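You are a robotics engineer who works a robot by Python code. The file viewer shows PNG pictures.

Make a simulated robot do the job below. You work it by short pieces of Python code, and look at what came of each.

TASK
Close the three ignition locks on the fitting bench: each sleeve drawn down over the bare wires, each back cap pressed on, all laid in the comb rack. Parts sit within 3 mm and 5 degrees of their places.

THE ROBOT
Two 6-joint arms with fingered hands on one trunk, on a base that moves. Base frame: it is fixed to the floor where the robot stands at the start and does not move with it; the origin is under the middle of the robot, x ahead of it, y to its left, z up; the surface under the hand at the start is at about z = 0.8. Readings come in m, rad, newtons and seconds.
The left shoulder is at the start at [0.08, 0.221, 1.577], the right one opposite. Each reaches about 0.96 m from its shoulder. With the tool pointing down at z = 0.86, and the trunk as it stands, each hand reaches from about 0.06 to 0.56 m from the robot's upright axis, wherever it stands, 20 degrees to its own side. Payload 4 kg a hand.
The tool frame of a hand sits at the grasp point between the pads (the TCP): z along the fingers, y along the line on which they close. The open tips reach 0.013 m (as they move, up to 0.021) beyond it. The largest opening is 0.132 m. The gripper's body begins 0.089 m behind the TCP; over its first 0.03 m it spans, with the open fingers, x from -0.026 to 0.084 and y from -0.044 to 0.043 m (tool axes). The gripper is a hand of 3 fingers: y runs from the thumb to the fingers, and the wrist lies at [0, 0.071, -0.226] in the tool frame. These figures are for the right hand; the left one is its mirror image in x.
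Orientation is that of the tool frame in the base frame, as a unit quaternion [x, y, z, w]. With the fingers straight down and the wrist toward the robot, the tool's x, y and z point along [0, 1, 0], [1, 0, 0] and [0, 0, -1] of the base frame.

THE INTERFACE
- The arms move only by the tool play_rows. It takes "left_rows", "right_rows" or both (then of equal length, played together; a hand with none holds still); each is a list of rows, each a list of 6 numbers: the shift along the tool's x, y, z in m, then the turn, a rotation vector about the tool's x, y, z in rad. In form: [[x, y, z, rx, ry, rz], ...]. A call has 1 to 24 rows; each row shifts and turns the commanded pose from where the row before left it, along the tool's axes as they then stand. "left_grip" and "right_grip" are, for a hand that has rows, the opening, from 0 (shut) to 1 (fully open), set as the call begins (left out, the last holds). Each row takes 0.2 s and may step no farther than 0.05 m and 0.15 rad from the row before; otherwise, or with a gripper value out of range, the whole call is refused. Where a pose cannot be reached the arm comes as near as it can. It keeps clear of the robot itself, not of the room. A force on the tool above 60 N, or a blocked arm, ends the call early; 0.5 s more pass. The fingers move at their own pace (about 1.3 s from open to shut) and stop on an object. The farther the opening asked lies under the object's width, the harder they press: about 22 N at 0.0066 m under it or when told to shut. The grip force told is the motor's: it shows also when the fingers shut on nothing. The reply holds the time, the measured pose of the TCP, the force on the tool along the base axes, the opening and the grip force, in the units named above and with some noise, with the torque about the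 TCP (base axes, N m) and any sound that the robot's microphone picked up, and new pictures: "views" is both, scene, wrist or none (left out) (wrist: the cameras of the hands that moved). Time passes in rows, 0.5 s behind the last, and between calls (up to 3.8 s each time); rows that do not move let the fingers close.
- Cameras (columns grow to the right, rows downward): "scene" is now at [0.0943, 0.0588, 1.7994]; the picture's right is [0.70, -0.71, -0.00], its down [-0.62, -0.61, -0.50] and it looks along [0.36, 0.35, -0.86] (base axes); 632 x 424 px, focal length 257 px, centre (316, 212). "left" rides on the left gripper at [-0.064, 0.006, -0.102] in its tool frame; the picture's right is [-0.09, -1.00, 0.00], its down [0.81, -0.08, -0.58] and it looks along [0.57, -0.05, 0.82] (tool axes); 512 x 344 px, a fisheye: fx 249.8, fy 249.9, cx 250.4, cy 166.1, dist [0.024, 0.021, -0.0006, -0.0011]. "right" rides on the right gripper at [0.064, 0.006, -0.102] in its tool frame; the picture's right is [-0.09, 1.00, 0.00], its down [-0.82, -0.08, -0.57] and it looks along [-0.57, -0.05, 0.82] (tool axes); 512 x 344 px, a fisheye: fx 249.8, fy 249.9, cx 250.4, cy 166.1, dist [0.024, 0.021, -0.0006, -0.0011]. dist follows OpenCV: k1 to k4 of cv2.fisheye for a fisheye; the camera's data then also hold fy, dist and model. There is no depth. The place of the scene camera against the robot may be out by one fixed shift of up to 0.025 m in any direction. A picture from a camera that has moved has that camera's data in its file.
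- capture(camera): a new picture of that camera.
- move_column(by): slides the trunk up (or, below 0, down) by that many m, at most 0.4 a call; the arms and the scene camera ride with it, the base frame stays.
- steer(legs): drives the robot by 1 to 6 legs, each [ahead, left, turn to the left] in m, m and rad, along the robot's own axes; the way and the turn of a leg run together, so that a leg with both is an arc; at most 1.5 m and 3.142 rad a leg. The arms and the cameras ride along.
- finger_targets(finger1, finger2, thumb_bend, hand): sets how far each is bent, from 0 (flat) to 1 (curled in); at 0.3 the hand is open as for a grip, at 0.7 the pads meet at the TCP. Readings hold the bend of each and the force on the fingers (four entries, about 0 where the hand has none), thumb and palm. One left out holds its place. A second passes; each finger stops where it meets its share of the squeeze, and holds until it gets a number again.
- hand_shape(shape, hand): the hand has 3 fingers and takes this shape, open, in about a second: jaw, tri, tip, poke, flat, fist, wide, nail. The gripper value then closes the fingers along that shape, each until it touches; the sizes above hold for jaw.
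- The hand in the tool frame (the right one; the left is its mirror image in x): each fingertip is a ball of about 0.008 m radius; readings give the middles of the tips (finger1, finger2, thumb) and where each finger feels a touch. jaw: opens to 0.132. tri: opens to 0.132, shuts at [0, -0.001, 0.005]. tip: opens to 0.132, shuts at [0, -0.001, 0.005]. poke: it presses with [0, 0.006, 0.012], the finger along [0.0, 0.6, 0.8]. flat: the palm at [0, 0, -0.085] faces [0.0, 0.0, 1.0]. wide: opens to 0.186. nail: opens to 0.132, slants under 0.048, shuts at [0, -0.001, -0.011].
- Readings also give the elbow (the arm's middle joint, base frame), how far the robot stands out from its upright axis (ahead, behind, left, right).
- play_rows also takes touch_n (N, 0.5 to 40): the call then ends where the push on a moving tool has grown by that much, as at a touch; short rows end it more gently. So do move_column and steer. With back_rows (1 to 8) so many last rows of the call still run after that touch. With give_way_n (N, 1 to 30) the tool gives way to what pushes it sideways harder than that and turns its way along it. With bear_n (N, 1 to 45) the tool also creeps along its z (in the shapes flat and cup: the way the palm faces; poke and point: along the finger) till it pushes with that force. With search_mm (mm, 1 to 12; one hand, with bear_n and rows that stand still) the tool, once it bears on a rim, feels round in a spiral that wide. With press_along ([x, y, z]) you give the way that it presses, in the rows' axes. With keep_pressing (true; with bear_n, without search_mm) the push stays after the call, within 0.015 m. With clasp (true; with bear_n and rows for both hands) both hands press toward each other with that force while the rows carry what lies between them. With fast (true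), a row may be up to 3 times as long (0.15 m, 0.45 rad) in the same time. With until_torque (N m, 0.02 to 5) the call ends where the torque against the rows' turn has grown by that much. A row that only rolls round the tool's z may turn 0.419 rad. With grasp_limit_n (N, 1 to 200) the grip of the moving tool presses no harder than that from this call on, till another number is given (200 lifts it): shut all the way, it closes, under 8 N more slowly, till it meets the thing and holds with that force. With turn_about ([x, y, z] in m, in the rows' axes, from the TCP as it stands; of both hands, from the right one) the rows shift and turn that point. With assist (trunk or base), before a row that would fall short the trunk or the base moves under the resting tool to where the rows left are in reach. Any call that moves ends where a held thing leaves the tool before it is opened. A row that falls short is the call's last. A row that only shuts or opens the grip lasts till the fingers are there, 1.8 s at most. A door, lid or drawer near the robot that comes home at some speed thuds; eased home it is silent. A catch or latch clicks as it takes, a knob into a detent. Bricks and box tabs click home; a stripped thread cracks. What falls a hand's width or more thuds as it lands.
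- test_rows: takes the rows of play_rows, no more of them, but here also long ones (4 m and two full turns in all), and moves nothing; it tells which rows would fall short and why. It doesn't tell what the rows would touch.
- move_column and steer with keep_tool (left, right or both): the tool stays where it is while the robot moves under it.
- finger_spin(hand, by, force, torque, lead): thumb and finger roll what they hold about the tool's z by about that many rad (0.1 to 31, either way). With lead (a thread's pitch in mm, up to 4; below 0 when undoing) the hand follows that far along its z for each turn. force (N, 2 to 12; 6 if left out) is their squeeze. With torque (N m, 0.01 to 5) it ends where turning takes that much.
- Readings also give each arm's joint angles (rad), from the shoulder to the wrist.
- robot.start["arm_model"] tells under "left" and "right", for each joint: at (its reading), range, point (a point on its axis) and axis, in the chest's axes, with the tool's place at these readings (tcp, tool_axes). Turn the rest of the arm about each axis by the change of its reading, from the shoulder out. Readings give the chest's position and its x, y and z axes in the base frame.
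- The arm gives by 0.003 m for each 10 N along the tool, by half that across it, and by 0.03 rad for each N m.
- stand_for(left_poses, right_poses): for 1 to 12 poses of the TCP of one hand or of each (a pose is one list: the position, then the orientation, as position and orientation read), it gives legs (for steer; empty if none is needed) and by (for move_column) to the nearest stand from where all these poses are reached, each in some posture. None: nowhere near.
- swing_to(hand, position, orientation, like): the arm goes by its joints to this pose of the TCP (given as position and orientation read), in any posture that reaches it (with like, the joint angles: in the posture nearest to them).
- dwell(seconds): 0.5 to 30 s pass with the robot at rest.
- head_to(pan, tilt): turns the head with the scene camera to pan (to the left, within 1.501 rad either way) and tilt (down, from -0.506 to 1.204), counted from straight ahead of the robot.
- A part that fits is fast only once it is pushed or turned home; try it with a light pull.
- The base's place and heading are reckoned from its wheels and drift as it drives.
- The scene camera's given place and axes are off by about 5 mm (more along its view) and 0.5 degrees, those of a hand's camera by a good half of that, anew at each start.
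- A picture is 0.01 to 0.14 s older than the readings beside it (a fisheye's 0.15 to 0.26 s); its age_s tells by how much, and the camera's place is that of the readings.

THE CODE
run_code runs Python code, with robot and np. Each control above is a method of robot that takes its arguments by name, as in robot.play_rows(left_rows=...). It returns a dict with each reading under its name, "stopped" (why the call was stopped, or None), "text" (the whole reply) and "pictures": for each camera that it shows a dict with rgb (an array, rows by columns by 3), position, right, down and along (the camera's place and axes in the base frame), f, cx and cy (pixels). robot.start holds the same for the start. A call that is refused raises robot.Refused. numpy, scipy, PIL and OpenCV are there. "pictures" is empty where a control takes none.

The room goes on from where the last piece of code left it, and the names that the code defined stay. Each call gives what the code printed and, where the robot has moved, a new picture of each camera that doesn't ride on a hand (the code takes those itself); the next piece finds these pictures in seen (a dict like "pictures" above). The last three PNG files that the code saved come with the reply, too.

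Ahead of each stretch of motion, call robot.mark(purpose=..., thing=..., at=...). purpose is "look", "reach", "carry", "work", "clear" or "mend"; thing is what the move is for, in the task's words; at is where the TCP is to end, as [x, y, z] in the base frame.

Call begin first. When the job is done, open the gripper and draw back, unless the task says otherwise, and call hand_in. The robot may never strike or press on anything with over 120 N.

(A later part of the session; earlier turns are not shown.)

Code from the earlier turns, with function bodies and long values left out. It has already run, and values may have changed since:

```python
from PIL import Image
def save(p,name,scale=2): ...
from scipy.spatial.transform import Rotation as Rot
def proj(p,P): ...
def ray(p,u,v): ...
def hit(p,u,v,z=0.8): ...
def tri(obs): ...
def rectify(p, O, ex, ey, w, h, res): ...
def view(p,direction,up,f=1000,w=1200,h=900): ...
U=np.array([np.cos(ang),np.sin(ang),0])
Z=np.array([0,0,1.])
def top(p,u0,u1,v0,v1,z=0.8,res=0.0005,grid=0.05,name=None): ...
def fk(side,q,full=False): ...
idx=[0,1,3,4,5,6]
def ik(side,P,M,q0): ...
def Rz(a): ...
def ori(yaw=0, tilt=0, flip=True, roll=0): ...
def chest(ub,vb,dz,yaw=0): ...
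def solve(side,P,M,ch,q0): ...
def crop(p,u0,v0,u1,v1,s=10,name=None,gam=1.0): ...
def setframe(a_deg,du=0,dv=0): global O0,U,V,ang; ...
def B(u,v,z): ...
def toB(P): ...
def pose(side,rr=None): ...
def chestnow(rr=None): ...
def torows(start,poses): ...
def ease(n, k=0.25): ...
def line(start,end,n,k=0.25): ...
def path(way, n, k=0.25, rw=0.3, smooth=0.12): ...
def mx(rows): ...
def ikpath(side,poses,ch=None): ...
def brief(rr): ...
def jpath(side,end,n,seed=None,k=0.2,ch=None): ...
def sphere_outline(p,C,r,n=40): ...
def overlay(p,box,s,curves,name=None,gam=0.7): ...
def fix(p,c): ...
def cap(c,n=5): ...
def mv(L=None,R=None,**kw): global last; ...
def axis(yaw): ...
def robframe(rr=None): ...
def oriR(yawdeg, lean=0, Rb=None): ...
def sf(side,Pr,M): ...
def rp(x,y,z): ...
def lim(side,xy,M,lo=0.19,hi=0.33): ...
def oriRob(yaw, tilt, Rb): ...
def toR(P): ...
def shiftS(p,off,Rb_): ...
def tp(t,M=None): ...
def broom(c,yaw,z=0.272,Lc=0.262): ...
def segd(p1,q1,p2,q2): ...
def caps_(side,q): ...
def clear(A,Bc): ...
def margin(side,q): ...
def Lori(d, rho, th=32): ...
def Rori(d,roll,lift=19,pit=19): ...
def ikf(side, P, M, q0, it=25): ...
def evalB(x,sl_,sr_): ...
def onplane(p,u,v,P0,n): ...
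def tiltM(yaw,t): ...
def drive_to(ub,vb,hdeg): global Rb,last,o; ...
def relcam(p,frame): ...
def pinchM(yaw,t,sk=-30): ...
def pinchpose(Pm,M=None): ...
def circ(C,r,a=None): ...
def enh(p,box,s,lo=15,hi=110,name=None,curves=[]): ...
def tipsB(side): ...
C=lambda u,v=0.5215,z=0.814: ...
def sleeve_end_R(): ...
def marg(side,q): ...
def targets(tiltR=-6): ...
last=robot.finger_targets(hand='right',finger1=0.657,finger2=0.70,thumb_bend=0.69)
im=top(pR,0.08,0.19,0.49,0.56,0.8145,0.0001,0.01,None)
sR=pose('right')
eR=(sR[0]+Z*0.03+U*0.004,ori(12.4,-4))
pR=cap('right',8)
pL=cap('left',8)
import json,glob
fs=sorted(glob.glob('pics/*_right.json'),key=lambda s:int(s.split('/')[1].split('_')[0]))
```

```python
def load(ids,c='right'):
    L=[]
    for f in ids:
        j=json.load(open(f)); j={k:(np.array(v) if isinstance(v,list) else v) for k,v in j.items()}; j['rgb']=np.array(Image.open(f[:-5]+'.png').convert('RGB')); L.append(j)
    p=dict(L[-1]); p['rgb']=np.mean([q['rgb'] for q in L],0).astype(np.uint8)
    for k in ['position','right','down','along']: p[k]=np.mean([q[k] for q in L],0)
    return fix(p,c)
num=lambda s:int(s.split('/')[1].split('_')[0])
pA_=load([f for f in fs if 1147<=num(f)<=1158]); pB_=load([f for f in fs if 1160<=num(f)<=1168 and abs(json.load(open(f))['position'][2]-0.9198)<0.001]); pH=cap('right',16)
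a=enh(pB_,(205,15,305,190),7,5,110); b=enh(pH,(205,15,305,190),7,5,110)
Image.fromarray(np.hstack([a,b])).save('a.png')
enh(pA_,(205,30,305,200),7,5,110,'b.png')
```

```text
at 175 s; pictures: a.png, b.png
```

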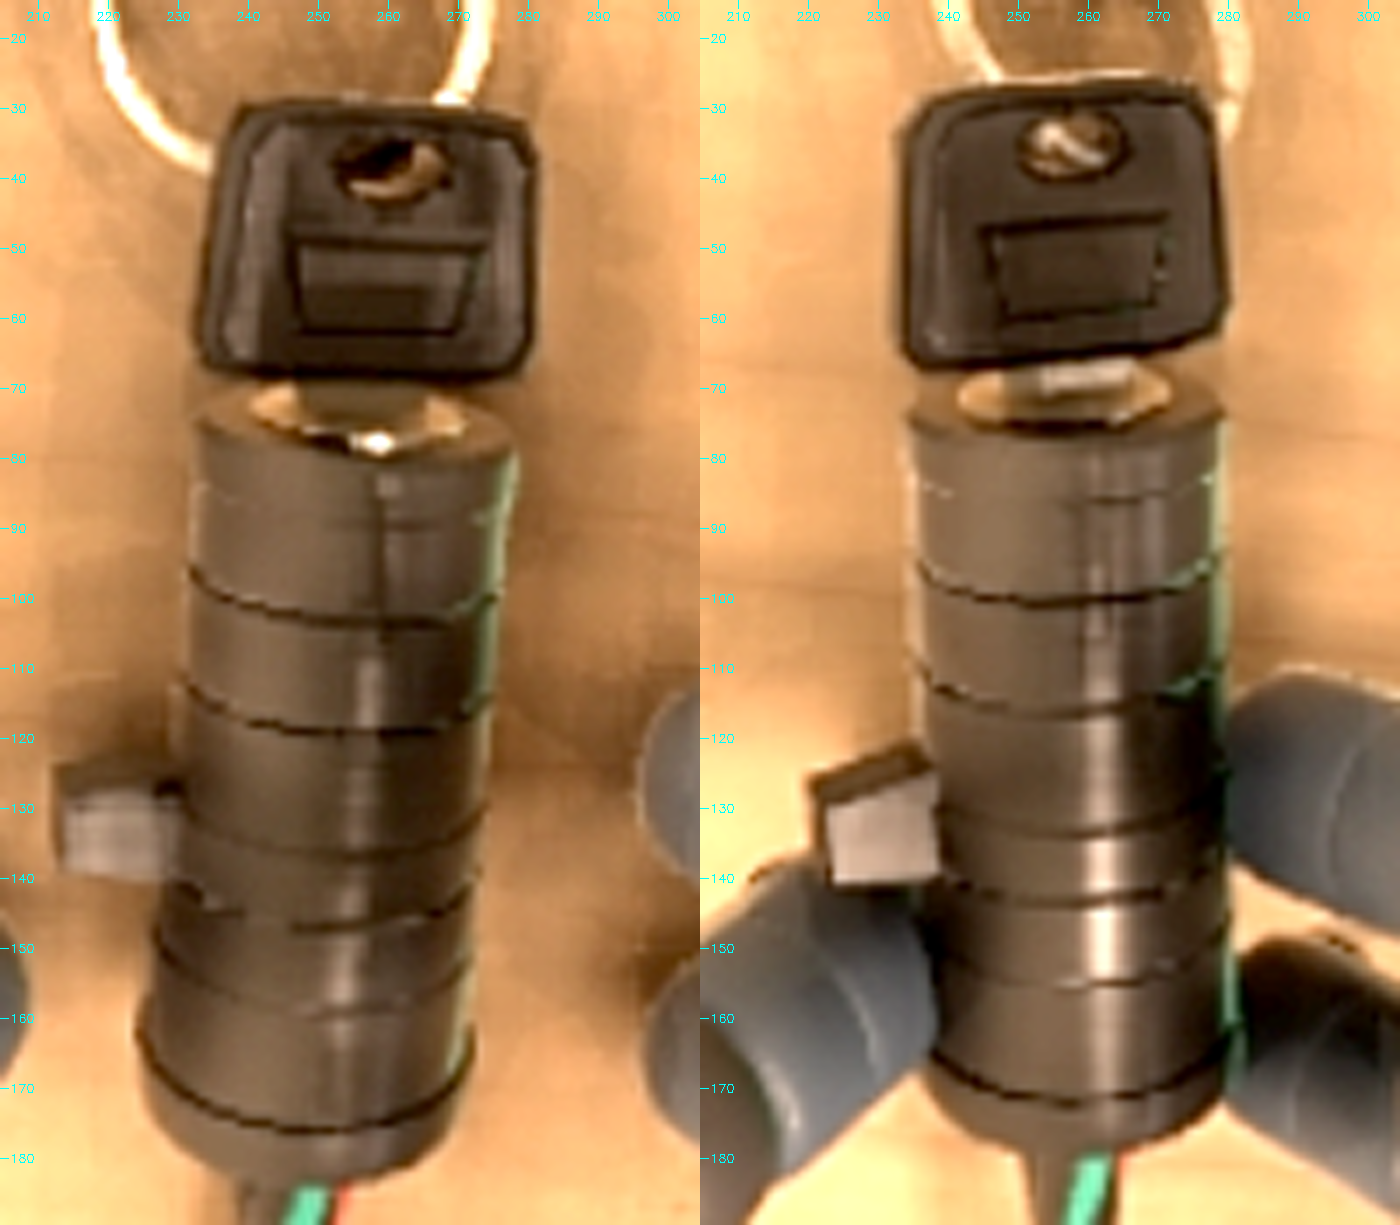

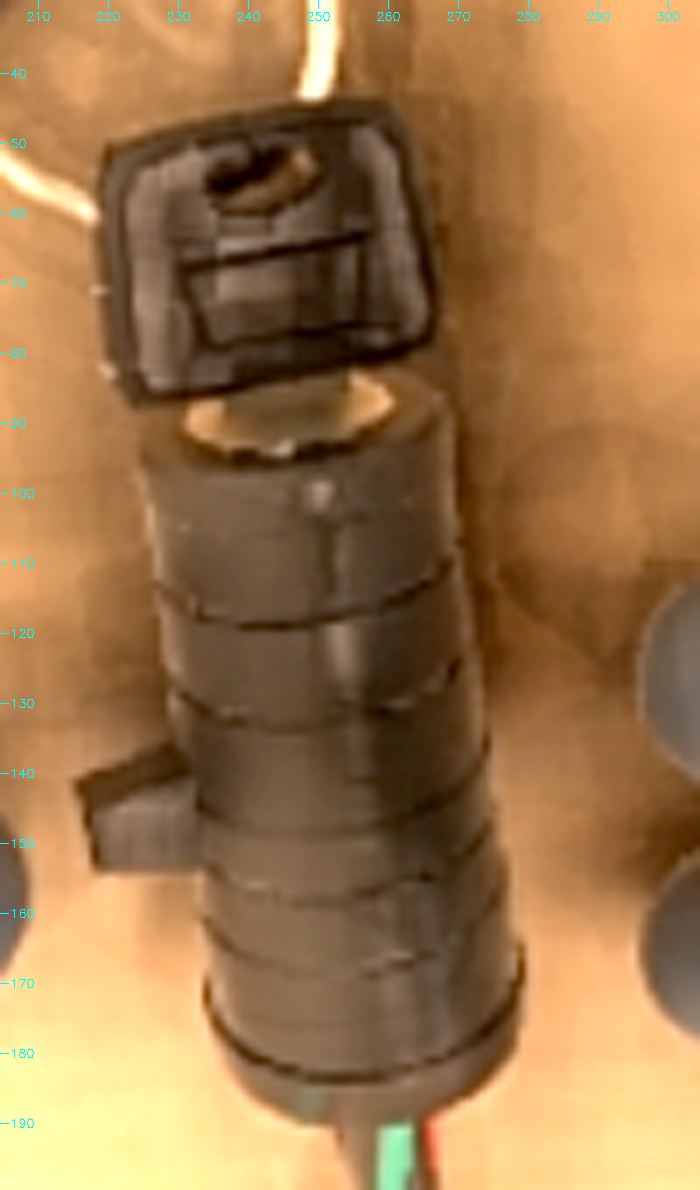

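```python
from scipy.optimize import least_squares
px=lambda X,Y,b=(205,15),s=7: np.array([b[0]+X/s-0.5,b[1]+Y/s-0.5])
def lockR(yaw,pitch,roll):
    a=axis(yaw); n=np.cross(Z,a); M=np.stack([a,n,Z],1)
    return M@Rot.from_euler('y',-pitch,degrees=True).as_matrix()@Rot.from_euler('x',roll,degrees=True).as_matrix()
tt=np.linspace(-0.25,np.pi+0.25,240)
def ringpts(P,M,s,r): return P+M[:,0]*s+r*(np.cos(tt)[:,None]*np.cross(Z,M[:,0])/np.linalg.norm(np.cross(Z,M[:,0]))+np.sin(tt)[:,None]*np.cross(M[:,0],np.cross(Z,M[:,0]))/np.linalg.norm(np.cross(Z,M[:,0])))
def dcurve(c,q):
    i=np.argmin(((c-q)**2).sum(1)); i=min(max(i,1),len(c)-2); t=c[i+1]-c[i-1]; t/=np.linalg.norm(t); d=q-c[i]; return d[0]*t[1]-d[1]*t[0]
RB={'rear':[(320,1186),(200,1150),(430,1150)],'rim':[(320,1131),(138,1040),(190,1098),(430,1105),(473,1050)],'g4':[(330,1013),(200,980),(430,995)],'g3':[(340,928),(200,897),(440,910)],'g2':[(350,857),(450,840)],'g1':[(360,735),(190,695),(475,712)],'g0':[(360,623),(192,575),(490,605)],'front':[(360,456),(197,415),(516,445)]}
RH={'rear':[(380,1155),(270,1122),(490,1120)],'rim':[(380,1103),(235,1045),(290,1085),(480,1080),(535,1030)],'g4':[(385,985),(480,965)],'g3':[(375,904),(250,880),(480,888)],'g2':[(375,835),(250,812),(490,815)],'g1':[(370,716),(222,680),(515,675)],'g0':[(370,603),(218,567),(515,570)],'front':[(370,437),(208,410),(527,400)]}
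PB={'lro':(65,876),'lri':(175,880),'lfo':(63,808),'k1':(203,362),'k2':(528,368),'k3':(238,110),'k4':(530,127),'hole':(393,165),'t1':(290,237),'t2':(487,240),'t3':(303,332),'t4':(460,333)}
PH={'lro':(133,883),'lri':(238,883),'lfo':(128,805),'k1':(205,358),'k2':(525,325),'k3':(207,113),'k4':(505,90),'hole':(372,145),'t1':(282,228),'t2':(468,213),'t3':(302,320),'t4':(453,305)}
names=list(RB); s0=[0,0.005,0.016,0.021,0.027,0.035,0.042,0.051]; r0=[0.012,0.012,0.011,0.0107,0.0104,0.01,0.0097,0.0094]
def rB(x):
    P=B(x[0],x[1],0.8135); M=lockR(x[2],-1.0,0); ss=np.r_[0,x[3:10]]; rr=np.r_[x[10],x[10],x[11]+(x[12]-x[11])*(ss[2:]-0.016)/0.035]; out=[]
    for k,s,r in zip(names,ss,rr):
        c=proj(pB_,ringpts(P,M,s,r)); out+=[dcurve(c,px(*q)) for q in RB[k]]
    out+=[(x[10]-0.012)*2000,(x[11]-0.0110)*1000,(x[12]-0.0095)*1000]
    return out
sol=least_squares(rB,[0.101,0.522,2]+s0[1:]+[0.012,0.011,0.0095],x_scale=[1e-3,1e-3,1]+[1e-3]*10,diff_step=1e-4); x=sol.x; print(np.round(x,4),np.std(sol.fun))
PBm=B(x[0],x[1],0.8135); MBm=lockR(x[2],-1,0); ssM=np.r_[0,x[3:10]]; rrM=np.r_[x[10],x[10],x[11]+(x[12]-x[11])*(ssM[2:]-0.016)/0.035]
hh={k:(0.003 if k[0]=='l' else 0.0 if k[0]=='k' else 0.002) for k in PB}
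MOD={k:MBm.T@(onplane(pB_,*px(*q),PBm+MBm[:,2]*hh[k],MBm[:,2])-PBm) for k,q in PB.items()}
print({k:np.round(v*1000,1).tolist() for k,v in MOD.items()})
def fitlock(p,RH,PH,x0,pxf=px):
    def f(x):
        P=B(*x[:3]); M=lockR(*x[3:]); out=[]
        for k,s,r in zip(names,ssM,rrM):
            if k in RH:
                c=proj(p,ringpts(P,M,s,r)); out+=[dcurve(c,pxf(*q)) for q in RH[k]]
        for k,q in PH.items(): out+=list(proj(p,P+M@MOD[k])-pxf(*q))
        return out
    sol=least_squares(f,x0,x_scale=[1e-3]*3+[1]*3,diff_step=1e-4); J=sol.jac; sd=np.sqrt(np.diag(np.linalg.inv(J.T@J)))*np.std(sol.fun)
    print('fit',np.round(sol.x,4),'sd',np.round(sd,4),np.std(sol.fun)); return B(*sol.x[:3]),lockR(*sol.x[3:])
Pk,Mk=fitlock(pH,RH,PH,[0.106,0.516,0.842,8,-4,10])
P,M=pose('right'); print('in tool',np.round(M.T@(Pk-P),4),np.round(M.T@Mk,3))
```

```text
[0.102 0.522 2.746 0.004 0.013 0.019 0.024 0.032 0.039 0.049 0.012 0.011 0.01 ] 0.26841559492382194
{'lro': [17.5, 17.2, 3.0], 'lri': [17.7, 9.7, 3.0], 'lfo': [22.6, 17.3, 3.0], 'k1': [52.0, 9.6, -0.0], 'k2': [53.2, -10.1, -0.0], 'k3': [67.4, 8.4, 0.0], 'k4': [67.9, -8.5, -0.0], 'hole': [65.0, -0.7, 2.0], 't1': [60.3, 4.9, 2.0], 't2': [61.1, -6.5, 2.0], 't3': [54.6, 3.7, 2.0], 't4': [55.3, -5.5, 2.0]}
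fit [ 0.107  0.516  0.841  9.422 -3.132  2.504] sd [0.    0.    0.    0.167 0.461 1.124] 0.5327084272315858
in tool [-0.01   0.002  0.007] [[ 0.999  0.053 -0.014]
 [ 0.053 -0.998  0.046]
 [-0.011 -0.047 -0.999]]
at 175 s; pictures: none, as the robot has not moved
```

```python
P,M=pose('right'); TL=(M.T@(Pk-P),M.T@Mk)
def handfor(Pl,Ml,T=None):
    T=T or TL; M=Ml@T[1].T; return (Pl-M@T[0],M)
sR=pose('right')
w1=handfor(B(0.125,0.535,0.92),lockR(5,-10,2.5)); w2=handfor(B(0.16,0.70,0.96),lockR(0,-12,0))
Rp=path([sR,w1,w2],14); print(mx(torows(sR,Rp))); print(np.round(ikpath('right',Rp)[[0,4,8,13]],2))
robot.mark(purpose='carry',thing='third ignition lock',at=[float(x) for x in w2[0]])
mv(R=Rp)
pR=cap('right',8); save(pR,'a.png'); pL=cap('left',8); save(pL,'b.png')
```

```text
(14, np.float64(0.0222), np.float64(0.037))
[[ 0.28 -0.14  0.    2.05  0.46 -1.38  2.54  0.  ]
 [ 0.34  0.01  0.    2.08  0.52 -1.57  2.69  0.  ]
 [ 0.29  0.25  0.    1.87  0.49 -1.58  2.8   0.  ]
 [ 0.26  0.47  0.    1.59  0.45 -1.52  2.84  0.  ]]
stopped: None clock 178.2
left B [-0.0518, 0.4471, 0.9406] F [-0.  -0.3 -0.3] T [-0.02 -0.02  0.01] gap 0.0398 grip 0.1 ff [0.0, 0.0, 0.1, 0.0, 0.1, 0.1] 
   q [-1.005, 0.052, 0.0, 2.119, -0.394, -1.562, -2.583] tips [[-0.0116, 0.0269, -0.0108], [0.0116, 0.0285, -0.0109], [-0.0002, -0.0289, -0.0122]]
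right B [0.1704, 0.7038, 0.9653] F [ 0.4 -0.6 -0.3] T [ 0.01  0.01 -0.03] gap 0.0196 grip 15.3 ff [9.6, 7.4, 0.1, 0.0, 13.7, 0.0] 
   q [0.26, 0.457, 0.0, 1.614, 0.459, -1.529, 2.845] tips [[0.0119, 0.0233, 0.0086], [-0.0126, 0.015, 0.0088], [0.0, -0.0092, 0.0038]]
right_touch : [[0.0112, 0.0171, 0.0058], [-0.0103, 0.0129, 0.0071], [0.0008, -0.0035, 0.0048]]
right joints allow a turn about the tool's z of : [0.175, -1.222]
at 178 s; pictures: scene, a.png, b.png
```

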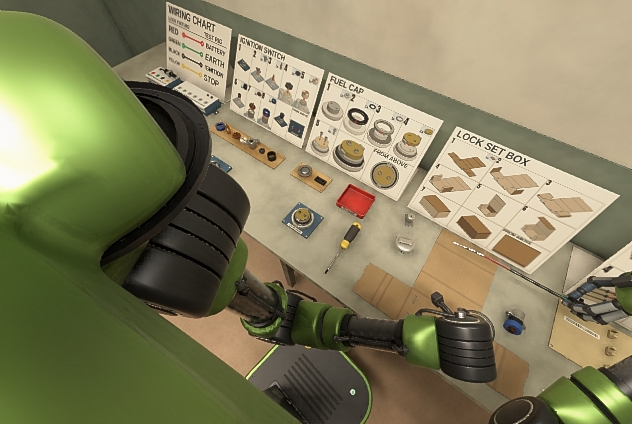

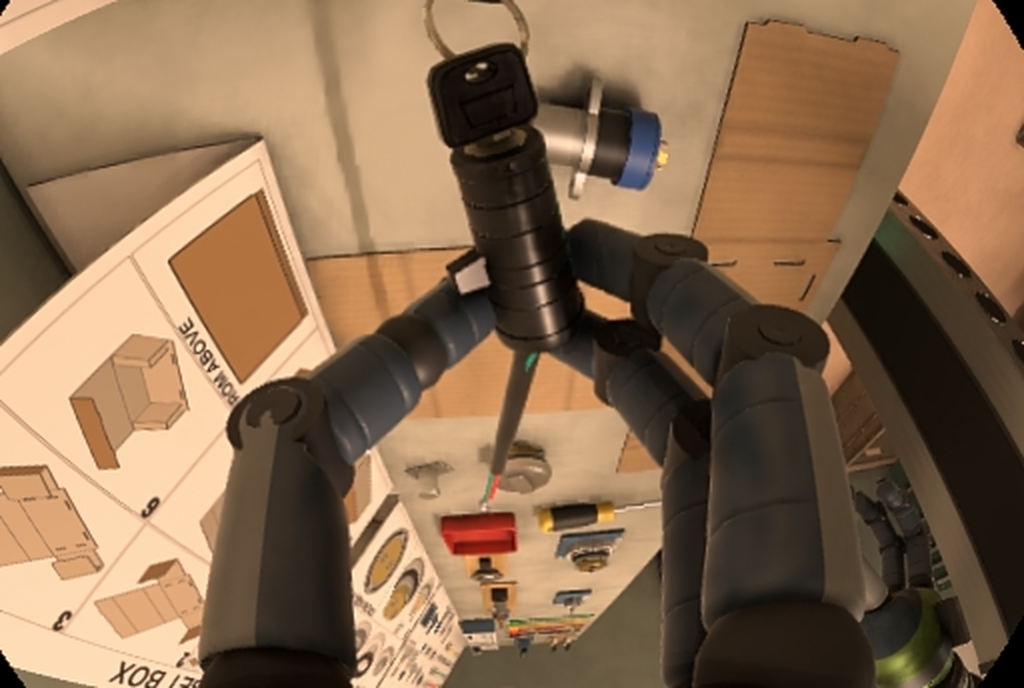

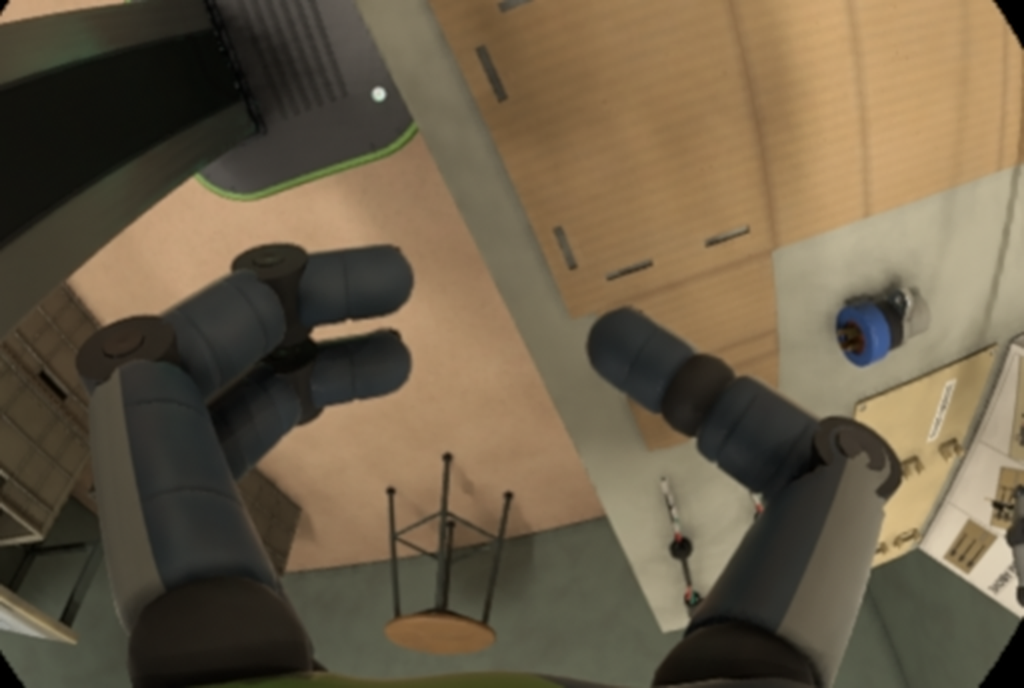

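```python
print(last['right_bend'])
pH=cap('right',16); pS=cap('scene',10)
enh(pH,(205,15,305,190),7,5,110,'a.png')
enh(pH,(215,160,305,270),8,10,160,'b.png')
crop(pS,440,225,632,335,6,'c.png',0.8)
r=robot.capture(camera='right'); print({k:r[k] for k in r if k.startswith('right_') or k=='clock'})
```

```text
[0.6, 0.65, 0.7]
{}
at 178 s; pictures: a.png, b.png, c.png
```

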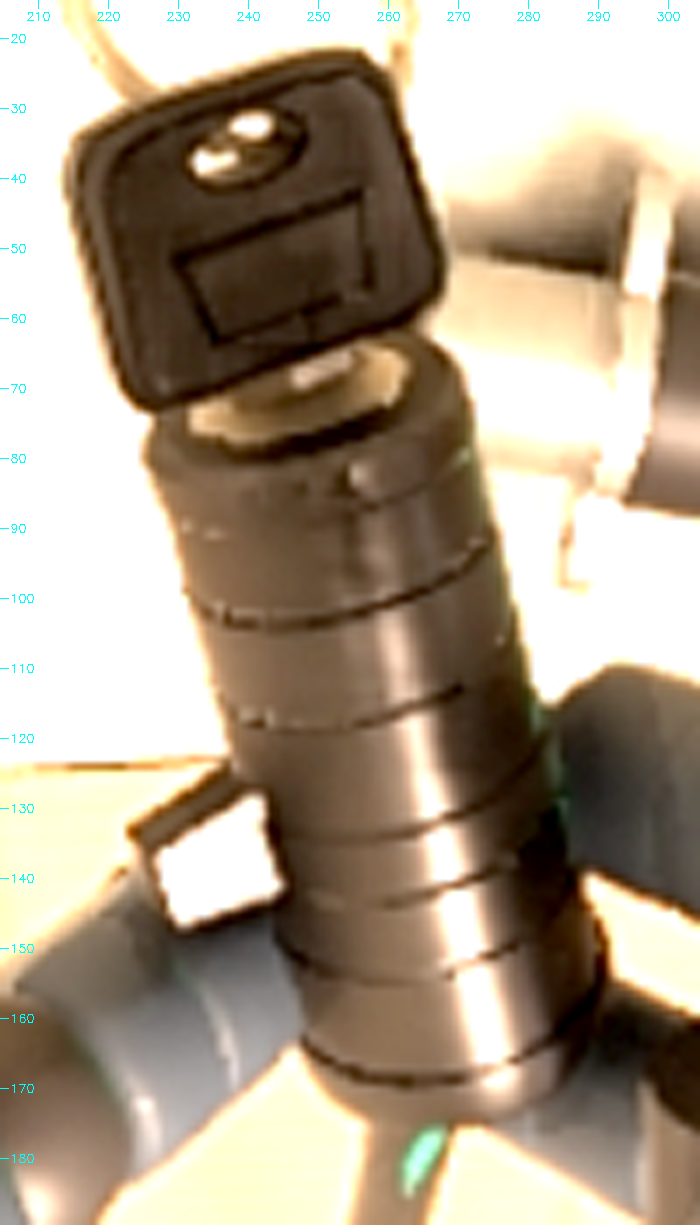

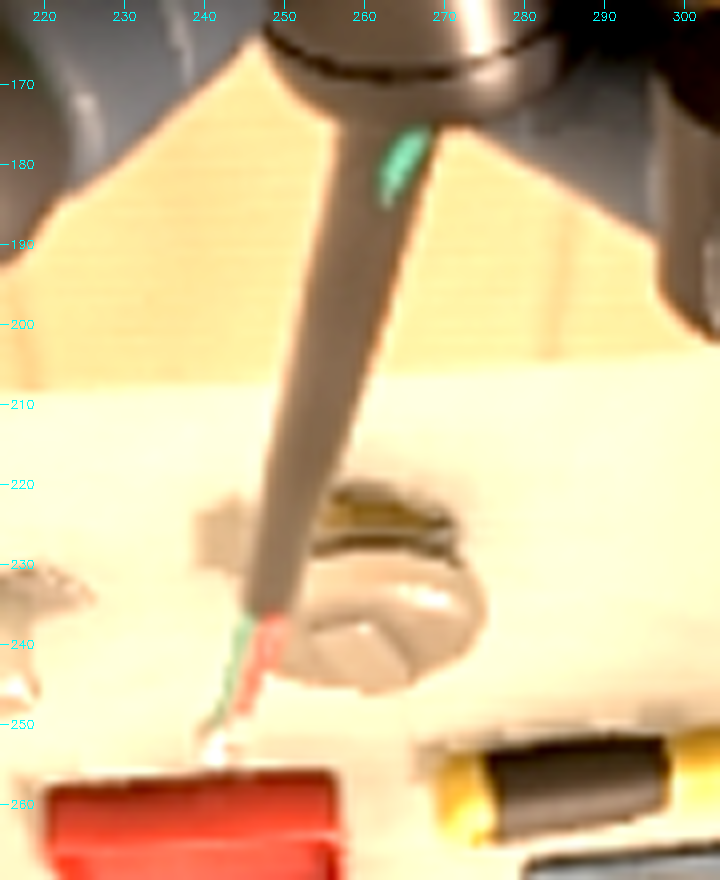

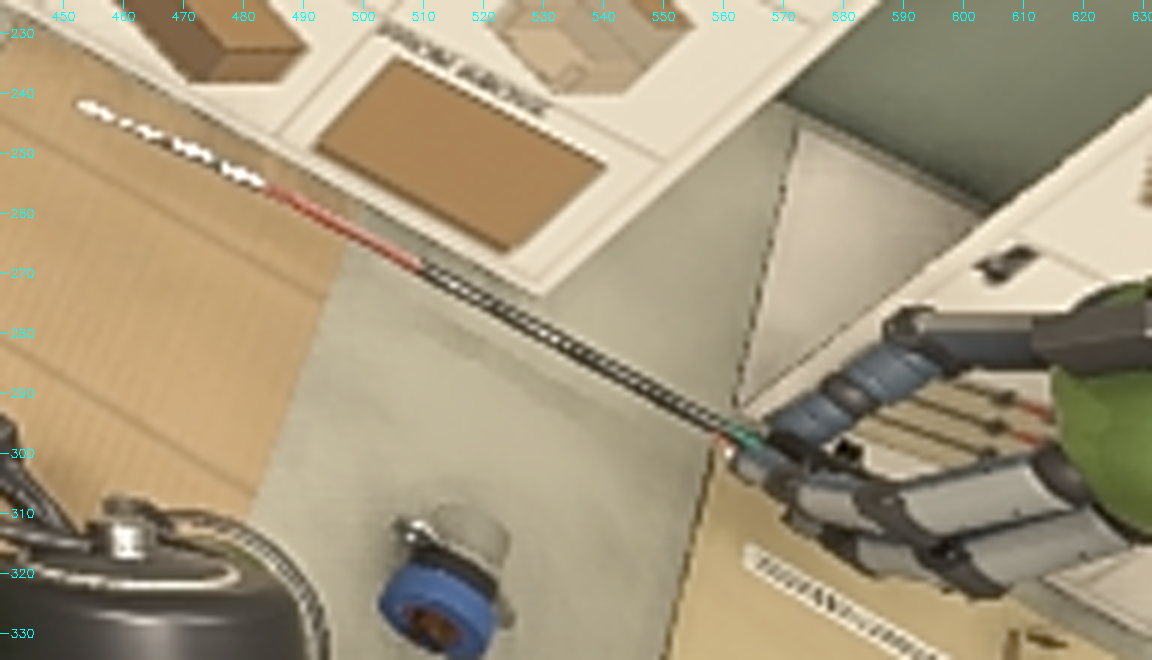

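```python
RH2={'rear':[(420,1125),(330,1098),(560,1075)],'rim':[(430,1080),(303,1040),(350,1070),(540,1058),(605,970)],'g4':[(410,980),(280,935),(530,950)],'g3':[(390,905),(510,870)],'g2':[(360,840),(500,800)],'g1':[(340,727),(255,715),(460,688)],'g0':[(300,625),(190,592),(495,545)],'front':[(270,468),(148,440),(462,365)]}
PH2={'lro':(180,930),'lri':(284,886),'lfo':(152,862),'k1':(132,402),'k2':(440,293),'k3':(70,150),'k4':(378,58),'hole':(247,148),'t1':(176,260),'t2':(360,192),'t3':(214,344),'t4':(373,285)}
Pk,Mk=fitlock(pH,RH2,PH2,[0.16,0.70,0.96,10,-10,5])
P,M=pose('right'); TL=(M.T@(Pk-P),M.T@Mk); print(np.round(TL[0],4),np.round(TL[1],3))
print('tips in lock frame',np.round([Mk.T@(P+M@np.array(t)-Pk) for t in last['right_fingertips']],4))
def onsphere(p,u,v,C,r):
    d=ray(p,u,v); b=d@(p['position']-C); c=((p['position']-C)**2).sum()-r*r; t=-b+np.sqrt(b*b-c); return p['position']+t*d
for (u,v,r) in [(247.5,236,0.128),(241.5,254,0.272)]:
    X=onsphere(pH,u,v,Pk,r); print(np.round(toB(X),3),np.round(Mk.T@(X-Pk),3))
```

```text
fit [ 0.162  0.694  0.958 11.897 -5.939  9.052] sd [0.    0.    0.    0.195 0.544 1.175] 0.6760183395349421
[-0.007  0.009  0.009] [[ 0.982 -0.164 -0.098]
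 [-0.146 -0.974  0.171]
 [-0.124 -0.154 -0.98 ]]
tips in lock frame [[ 0.016 -0.017  0.001]
 [-0.006 -0.004  0.002]
 [ 0.01   0.018  0.001]]
[0.037 0.709 0.94 ] [-0.117  0.036 -0.037]
[-0.102  0.722  0.902] [-0.246  0.068 -0.095]
at 178 s; pictures: none, as the robot has not moved
```

```python
robot.mark(purpose='mend',thing='third ignition lock',at=[float(x) for x in pose('right')[0]])
last=robot.finger_targets(hand='right',finger2=0.655); brief(last); print(last['right_bend'])
pH2=cap('right',12)
a=enh(pH,(205,15,305,260),5,5,130); b=enh(pH2,(205,15,305,260),5,5,130)
Image.fromarray(np.hstack([a,b])).save('a.png')
```

```text
stopped: None clock 179.1
left B [-0.0518, 0.4471, 0.9406] F [-0.  -0.4  0.2] T [0.02 0.01 0.  ] gap 0.0398 grip 0.0 ff [0.0, 0.0, 0.1, 0.0, 0.0, 0.0] 
   q [-1.005, 0.052, 0.0, 2.119, -0.394, -1.562, -2.583] tips [[-0.0116, 0.0269, -0.0108], [0.0116, 0.0285, -0.0109], [-0.0002, -0.0289, -0.0122]]
right B [0.1705, 0.7039, 0.9654] F [-0.   0.6 -1. ] T [0.   0.01 0.01] gap 0.0195 grip 8.8 ff [7.7, 1.4, 0.0, 0.0, 8.9, 0.0] 
   q [0.26, 0.457, 0.0, 1.614, 0.459, -1.529, 2.843] tips [[0.0123, 0.019, 0.0071], [-0.0119, 0.0214, 0.0062], [-0.0003, -0.0142, 0.0041]]
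left_mean force : [0.05, 0.01, -0.02]
right_mean force : [-0.15, 0.03, -0.77]
right_touch : [[0.0099, 0.0133, 0.0055], [-0.0059, 0.0173, 0.0038], [0.0024, -0.0079, 0.0051]]
[0.63, 0.62, 0.67]
at 179 s; pictures: scene, a.png
```

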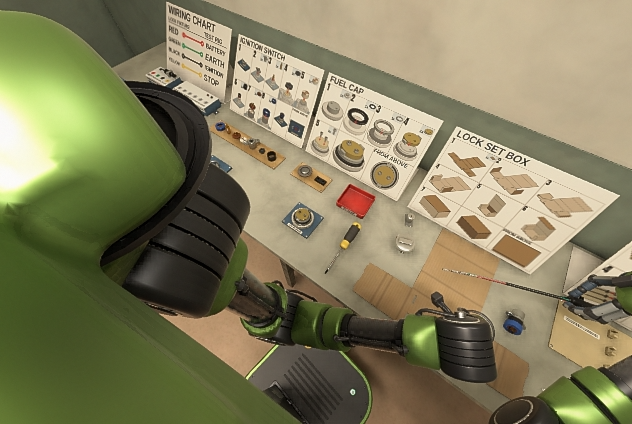

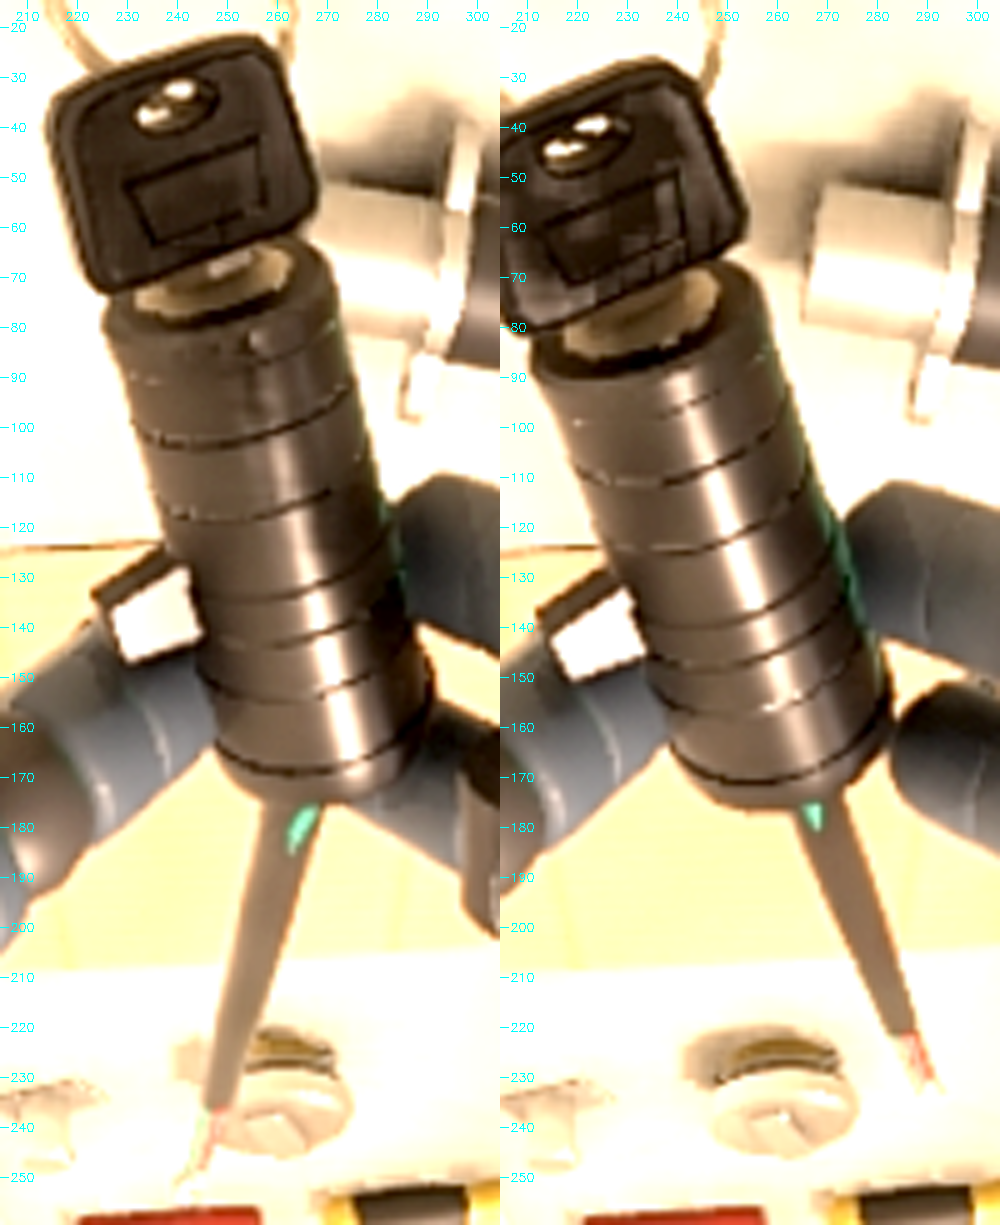

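```python
pH2=cap('right',16)
enh(pH2,(195,15,295,190),7,5,110,'a.png'); enh(pH2,(250,160,320,250),10,20,200,'b.png')
```

```text
at 179 s; pictures: a.png, b.png
```

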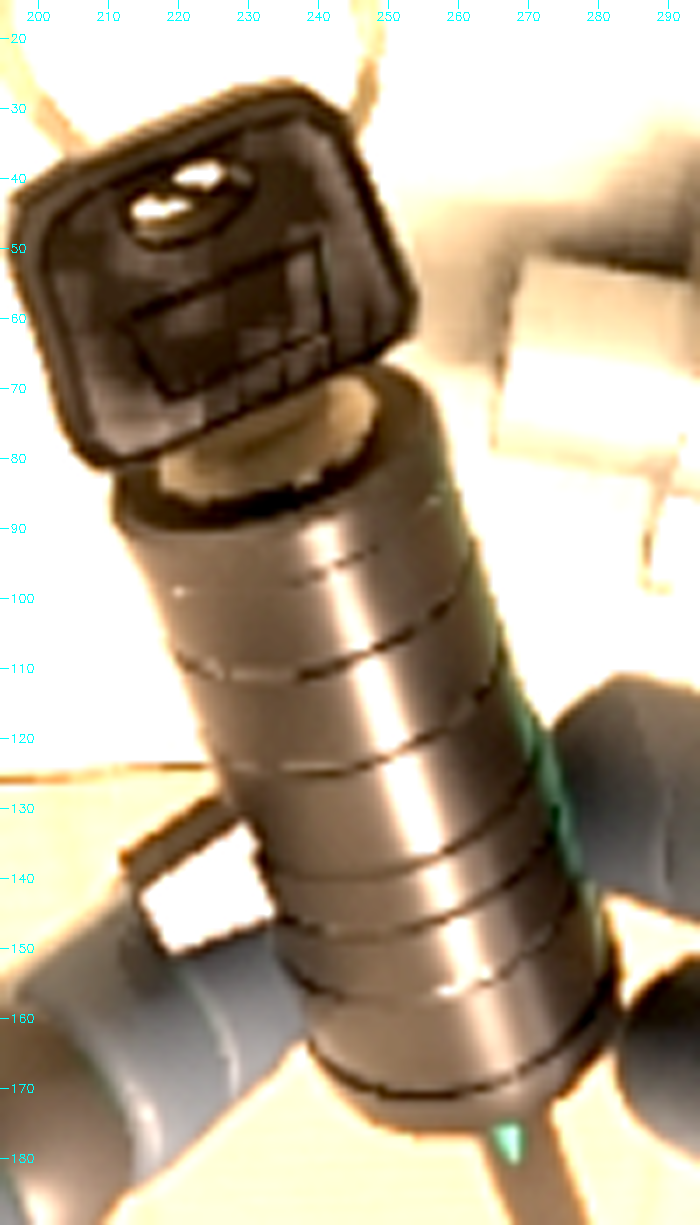

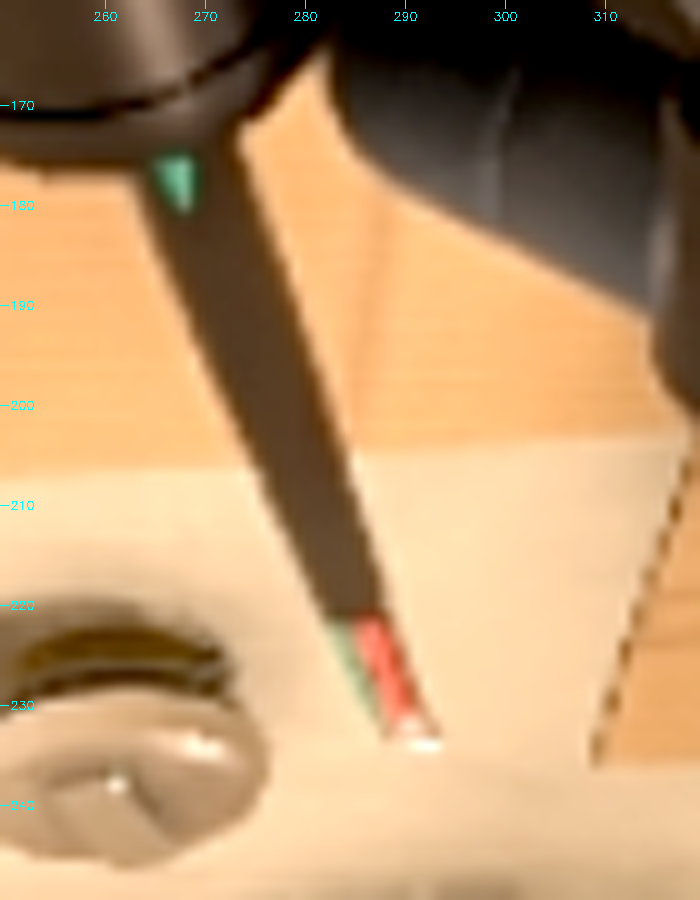

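```python
px2=lambda X,Y: px(X,Y,(195,15))
RH3={'rear':[(440,1136),(350,1112),(570,1092)],'rim':[(440,1096),(310,1045),(360,1082),(550,1060),(612,985)],'g4':[(400,997),(290,972),(530,958)],'g3':[(370,935),(290,920),(500,888)],'g2':[(350,882),(490,830)],'g1':[(330,773),(240,765),(480,702)],'g0':[(290,678),(180,657),(455,595)],'front':[(220,532),(115,505),(340,497),(428,400)]}
PH3={'lro':(172,954),'lri':(274,914),'lfo':(140,898),'k1':(88,458),'k2':(412,322),'k3':(16,205),'k4':(318,95),'hole':(187,200),'t1':(130,318),'t2':(320,238),'t3':(168,398),'t4':(328,333)}
Pk,Mk=fitlock(pH2,RH3,PH3,[0.16,0.70,0.96,15,0,5],px2)
P,M=pose('right'); TL=(M.T@(Pk-P),M.T@Mk); print(np.round(TL[0],4),np.round(TL[1],3))
print('tips in lock frame',np.round([Mk.T@(P+M@np.array(t)-Pk) for t in last['right_fingertips']],4))
for (u,v,r) in [(285,221.5,0.128),(292.5,234,0.268)]:
    X=onsphere(pH2,u,v,Pk,r); print(np.round(toB(X),3),np.round(Mk.T@(X-Pk),3))
```

```text
fit [ 0.162  0.698  0.958 13.67  -0.791  7.96 ] sd [0.    0.    0.    0.169 0.418 0.909] 0.592350610632574
[-0.007  0.005  0.01 ] [[ 0.962 -0.203 -0.182]
 [-0.174 -0.971  0.164]
 [-0.21  -0.126 -0.969]]
tips in lock frame [[ 0.017 -0.017  0.001]
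 [-0.007 -0.015  0.007]
 [ 0.011  0.018  0.001]]
[0.04  0.672 0.928] [-0.124 -0.002 -0.031]
[-0.088  0.642  0.88 ] [-0.255 -0.007 -0.081]
at 179 s; pictures: none, as the robot has not moved
```

```python
qR0=np.array(last['right_joint angles'])
tg=[(B(0.542,0.79,0.817),lockR(0,0,0)),(B(0.53,0.79,0.86),lockR(0,-5,0)),(B(0.52,0.79,0.92),lockR(0,-5,4)),(B(0.52,0.76,0.95),lockR(3,-5,6))]
for ub,vb,hd,dz in [(0.06,0.13,80.6,-0.2),(0.10,0.13,80.6,-0.2),(0.13,0.13,80.6,-0.2),(0.13,0.13,80.6,-0.16),(0.13,0.14,90,-0.2)]:
    c,Rc=chest(ub,vb,dz,hd-90); print(ub,vb,hd,dz)
    for t in tg:
        P,M=handfor(*t); q,e=ikf('right',Rc.T@(P-c),Rc.T@M,qR0); print('  R',np.round(toB(P),3),np.round(q[idx],2),round(e,4))
```

```text
0.06 0.13 80.6 -0.2
  R [0.552 0.794 0.824] [ 0.3   0.96  0.3   0.38 -0.82  2.74] 0.0115
  R [0.54  0.794 0.866] [ 0.32  0.95  0.44  0.44 -0.98  2.78] 0.0
  R [0.53  0.794 0.927] [ 0.31  0.79  0.91  0.41 -1.21  2.9 ] 0.0
  R [0.53  0.764 0.957] [ 0.34  0.7   1.17  0.45 -1.36  2.89] 0.0
0.1 0.13 80.6 -0.2
  R [0.552 0.794 0.824] [ 0.25  0.86  0.5   0.33 -0.89  2.84] 0.0002
  R [0.54  0.794 0.866] [ 0.26  0.82  0.69  0.38 -1.07  2.89] 0.0
  R [0.53  0.794 0.927] [ 0.26  0.72  1.03  0.38 -1.24  2.98] 0.0
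  R [0.53  0.764 0.957] [ 0.29  0.64  1.27  0.42 -1.37  2.96] 0.0001
0.13 0.13 80.6 -0.2
  R [0.552 0.794 0.824] [ 0.2   0.78  0.65  0.29 -0.95  2.92] 0.0
  R [0.54  0.794 0.866] [ 0.22  0.76  0.81  0.35 -1.11  2.96] 0.0001
  R [0.53  0.794 0.927] [ 0.21  0.68  1.11  0.35 -1.25  3.  ] 0.0097
  R [0.53  0.764 0.957] [ 0.24  0.6   1.33  0.39 -1.38  3.  ] 0.002
0.13 0.13 80.6 -0.16
  R [0.552 0.794 0.824] [ 0.2   0.94  0.21  0.38 -0.68  2.79] 0.0015
  R [0.54  0.794 0.866] [ 0.22  0.8   0.61  0.39 -0.96  2.89] 0.0
  R [0.53  0.794 0.927] [ 0.21  0.68  1.    0.36 -1.15  2.99] 0.0
  R [0.53  0.764 0.957] [ 0.24  0.58  1.25  0.4  -1.29  2.97] 0.0002
0.13 0.14 90 -0.2
  R [0.552 0.794 0.824] [ 0.41  0.59  0.98  0.29 -1.1   2.92] 0.0001
  R [0.54  0.794 0.866] [ 0.43  0.6   1.08  0.36 -1.24  2.96] 0.0
  R [0.53  0.794 0.927] [ 0.42  0.56  1.32  0.36 -1.35  3.  ] 0.0062
  R [0.53  0.764 0.957] [ 0.45  0.5   1.51  0.41 -1.47  2.99] 0.0002
at 179 s; pictures: none, as the robot has not moved
```

```python
robot.mark(purpose='carry',thing='third ignition lock',at=[float(x) for x in B(0.375,0.76,0.965)])
drive_to(0.06,0.135,88); brief(last)
pH3=cap('right',12); pL=cap('left',8); pS=cap('scene',6)
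save(pH3,'a.png'); save(pL,'b.png'); save(pS,'c.png')
```

```text
leg [ 0.037 -0.281] 0.12835735184324693
None [0.063 0.137 0.   ] 87.23468011391066
stopped: None clock 181.3
left B [0.192, 0.4744, 0.9417] F [-1.  -0.5  0.8] T [-0.02 -0.01  0.03] gap 0.0398 grip 0.0 ff [0.1, 0.0, 0.1, 0.1, 0.0, 0.1] 
   q [-1.004, 0.051, 0.0, 2.122, -0.394, -1.562, -2.585] tips [[-0.0116, 0.0269, -0.0108], [0.0116, 0.0285, -0.0109], [-0.0002, -0.0289, -0.0122]]
right B [0.3777, 0.7573, 0.9664] F [-0.5 -0.3 -0.7] T [-0.01  0.01  0.04] gap 0.0192 grip 16.1 ff [9.9, 8.0, 0.0, 0.0, 13.5, 0.0] 
   q [0.258, 0.457, 0.0, 1.616, 0.457, -1.529, 2.845] tips [[0.0126, 0.0209, 0.007], [-0.0125, 0.0151, 0.0053], [-0.0001, -0.011, 0.0047]]
right_touch : [[0.0097, 0.0158, 0.007], [-0.0084, 0.0135, 0.0039], [0.0022, -0.0046, 0.0063]]
at 181 s; pictures: scene, a.png, b.png, c.png
```

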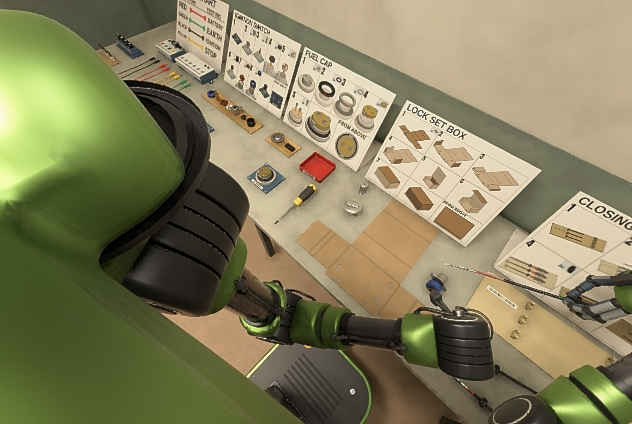

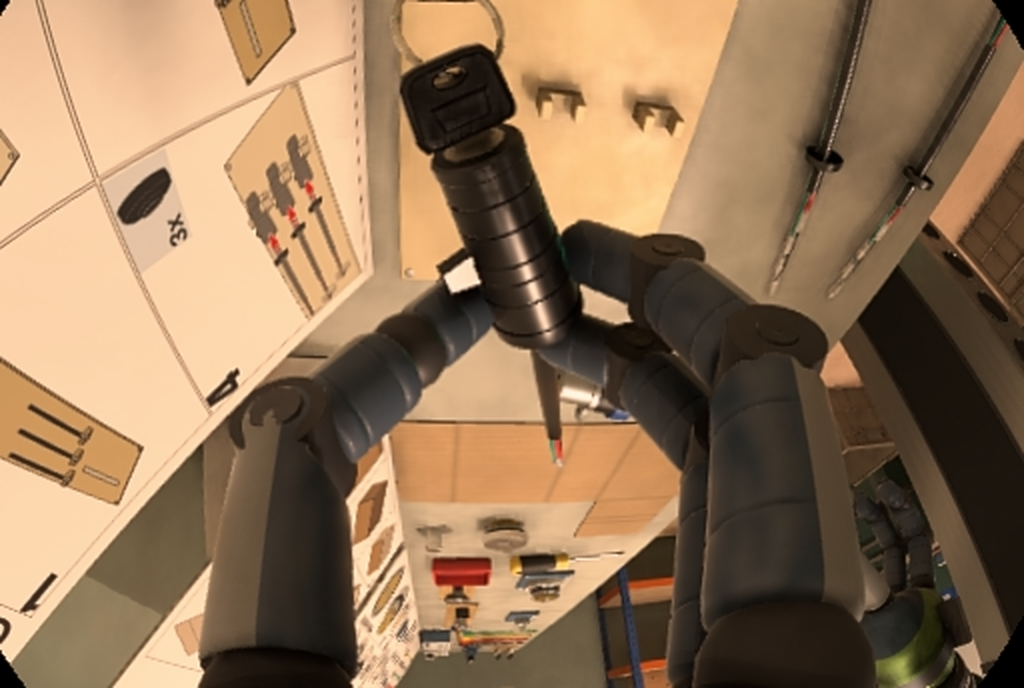

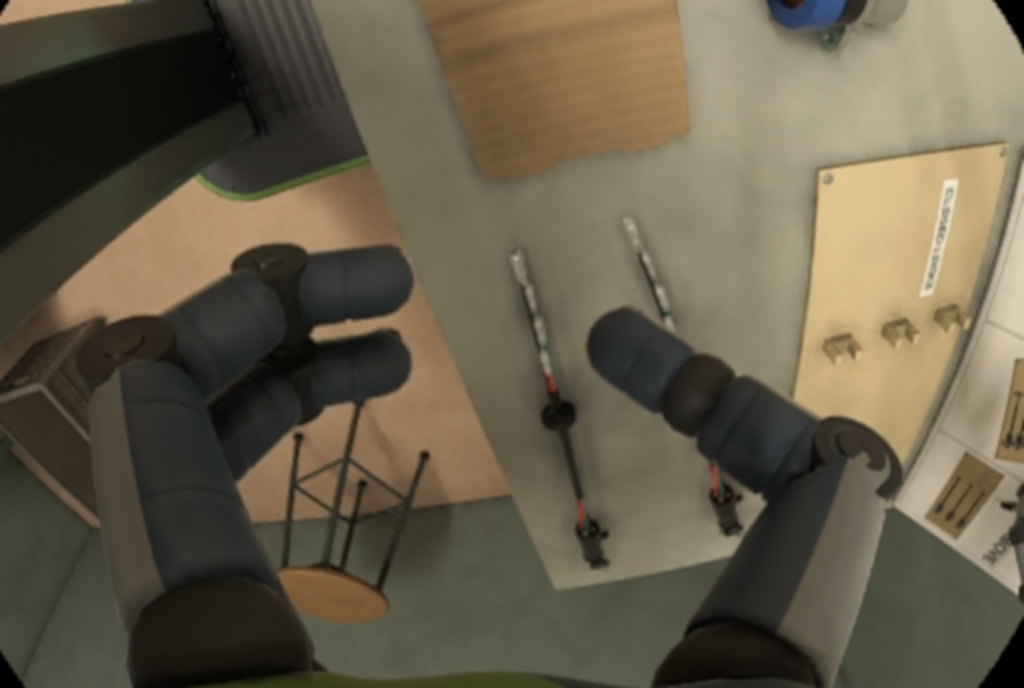

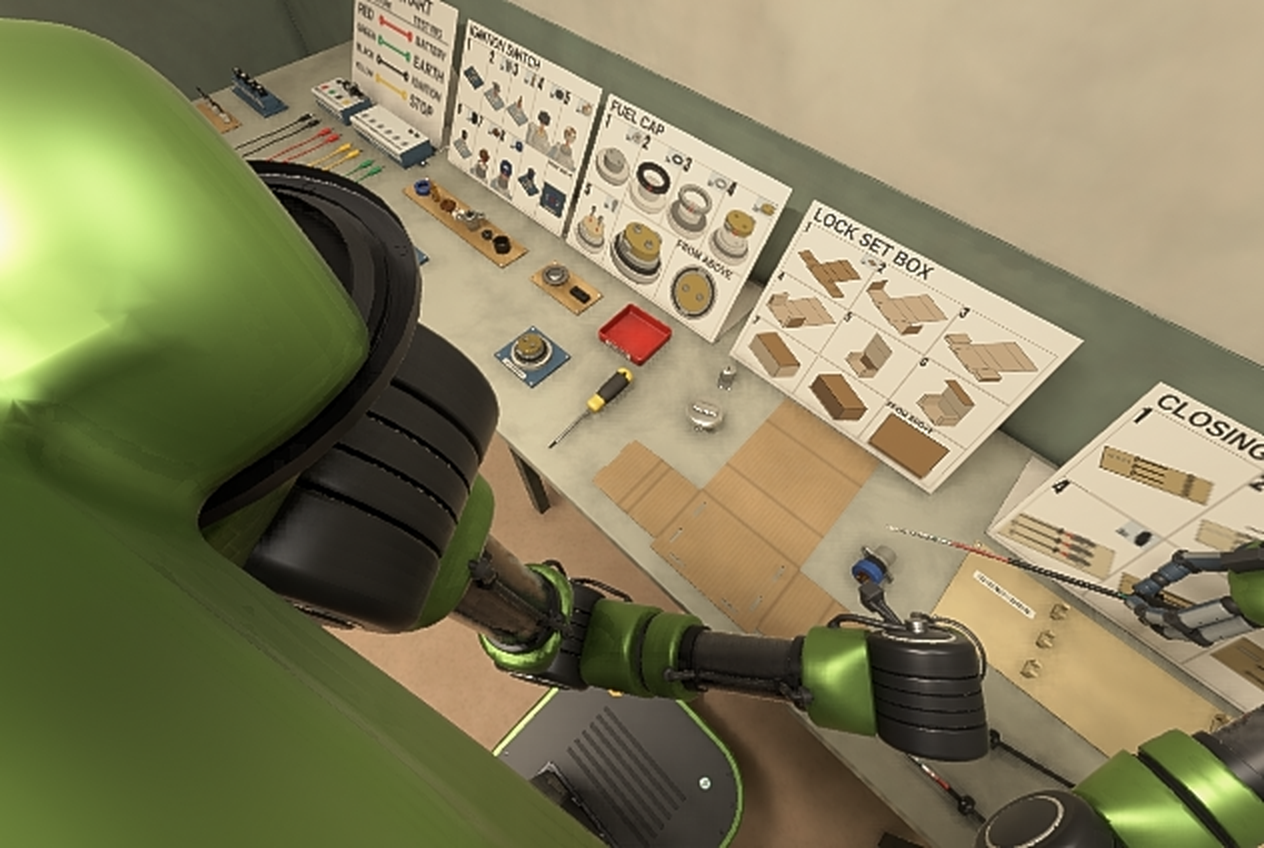

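```python
pH3=cap('right',16); pL=cap('left',16)
top(pH3,0.20,0.50,0.60,0.86,0.804,0.0003,0.02,'a.png')
top(pL,0.20,0.50,0.60,0.86,0.804,0.0003,0.02,'b.png')
a=crop(pH3,255,30,355,80,10,None,1.3); b=crop(pL,400,140,500,190,10,None,1.3)
Image.fromarray(np.vstack([a,b])).save('c.png')
```

```text
at 181 s; pictures: a.png, b.png, c.png
```

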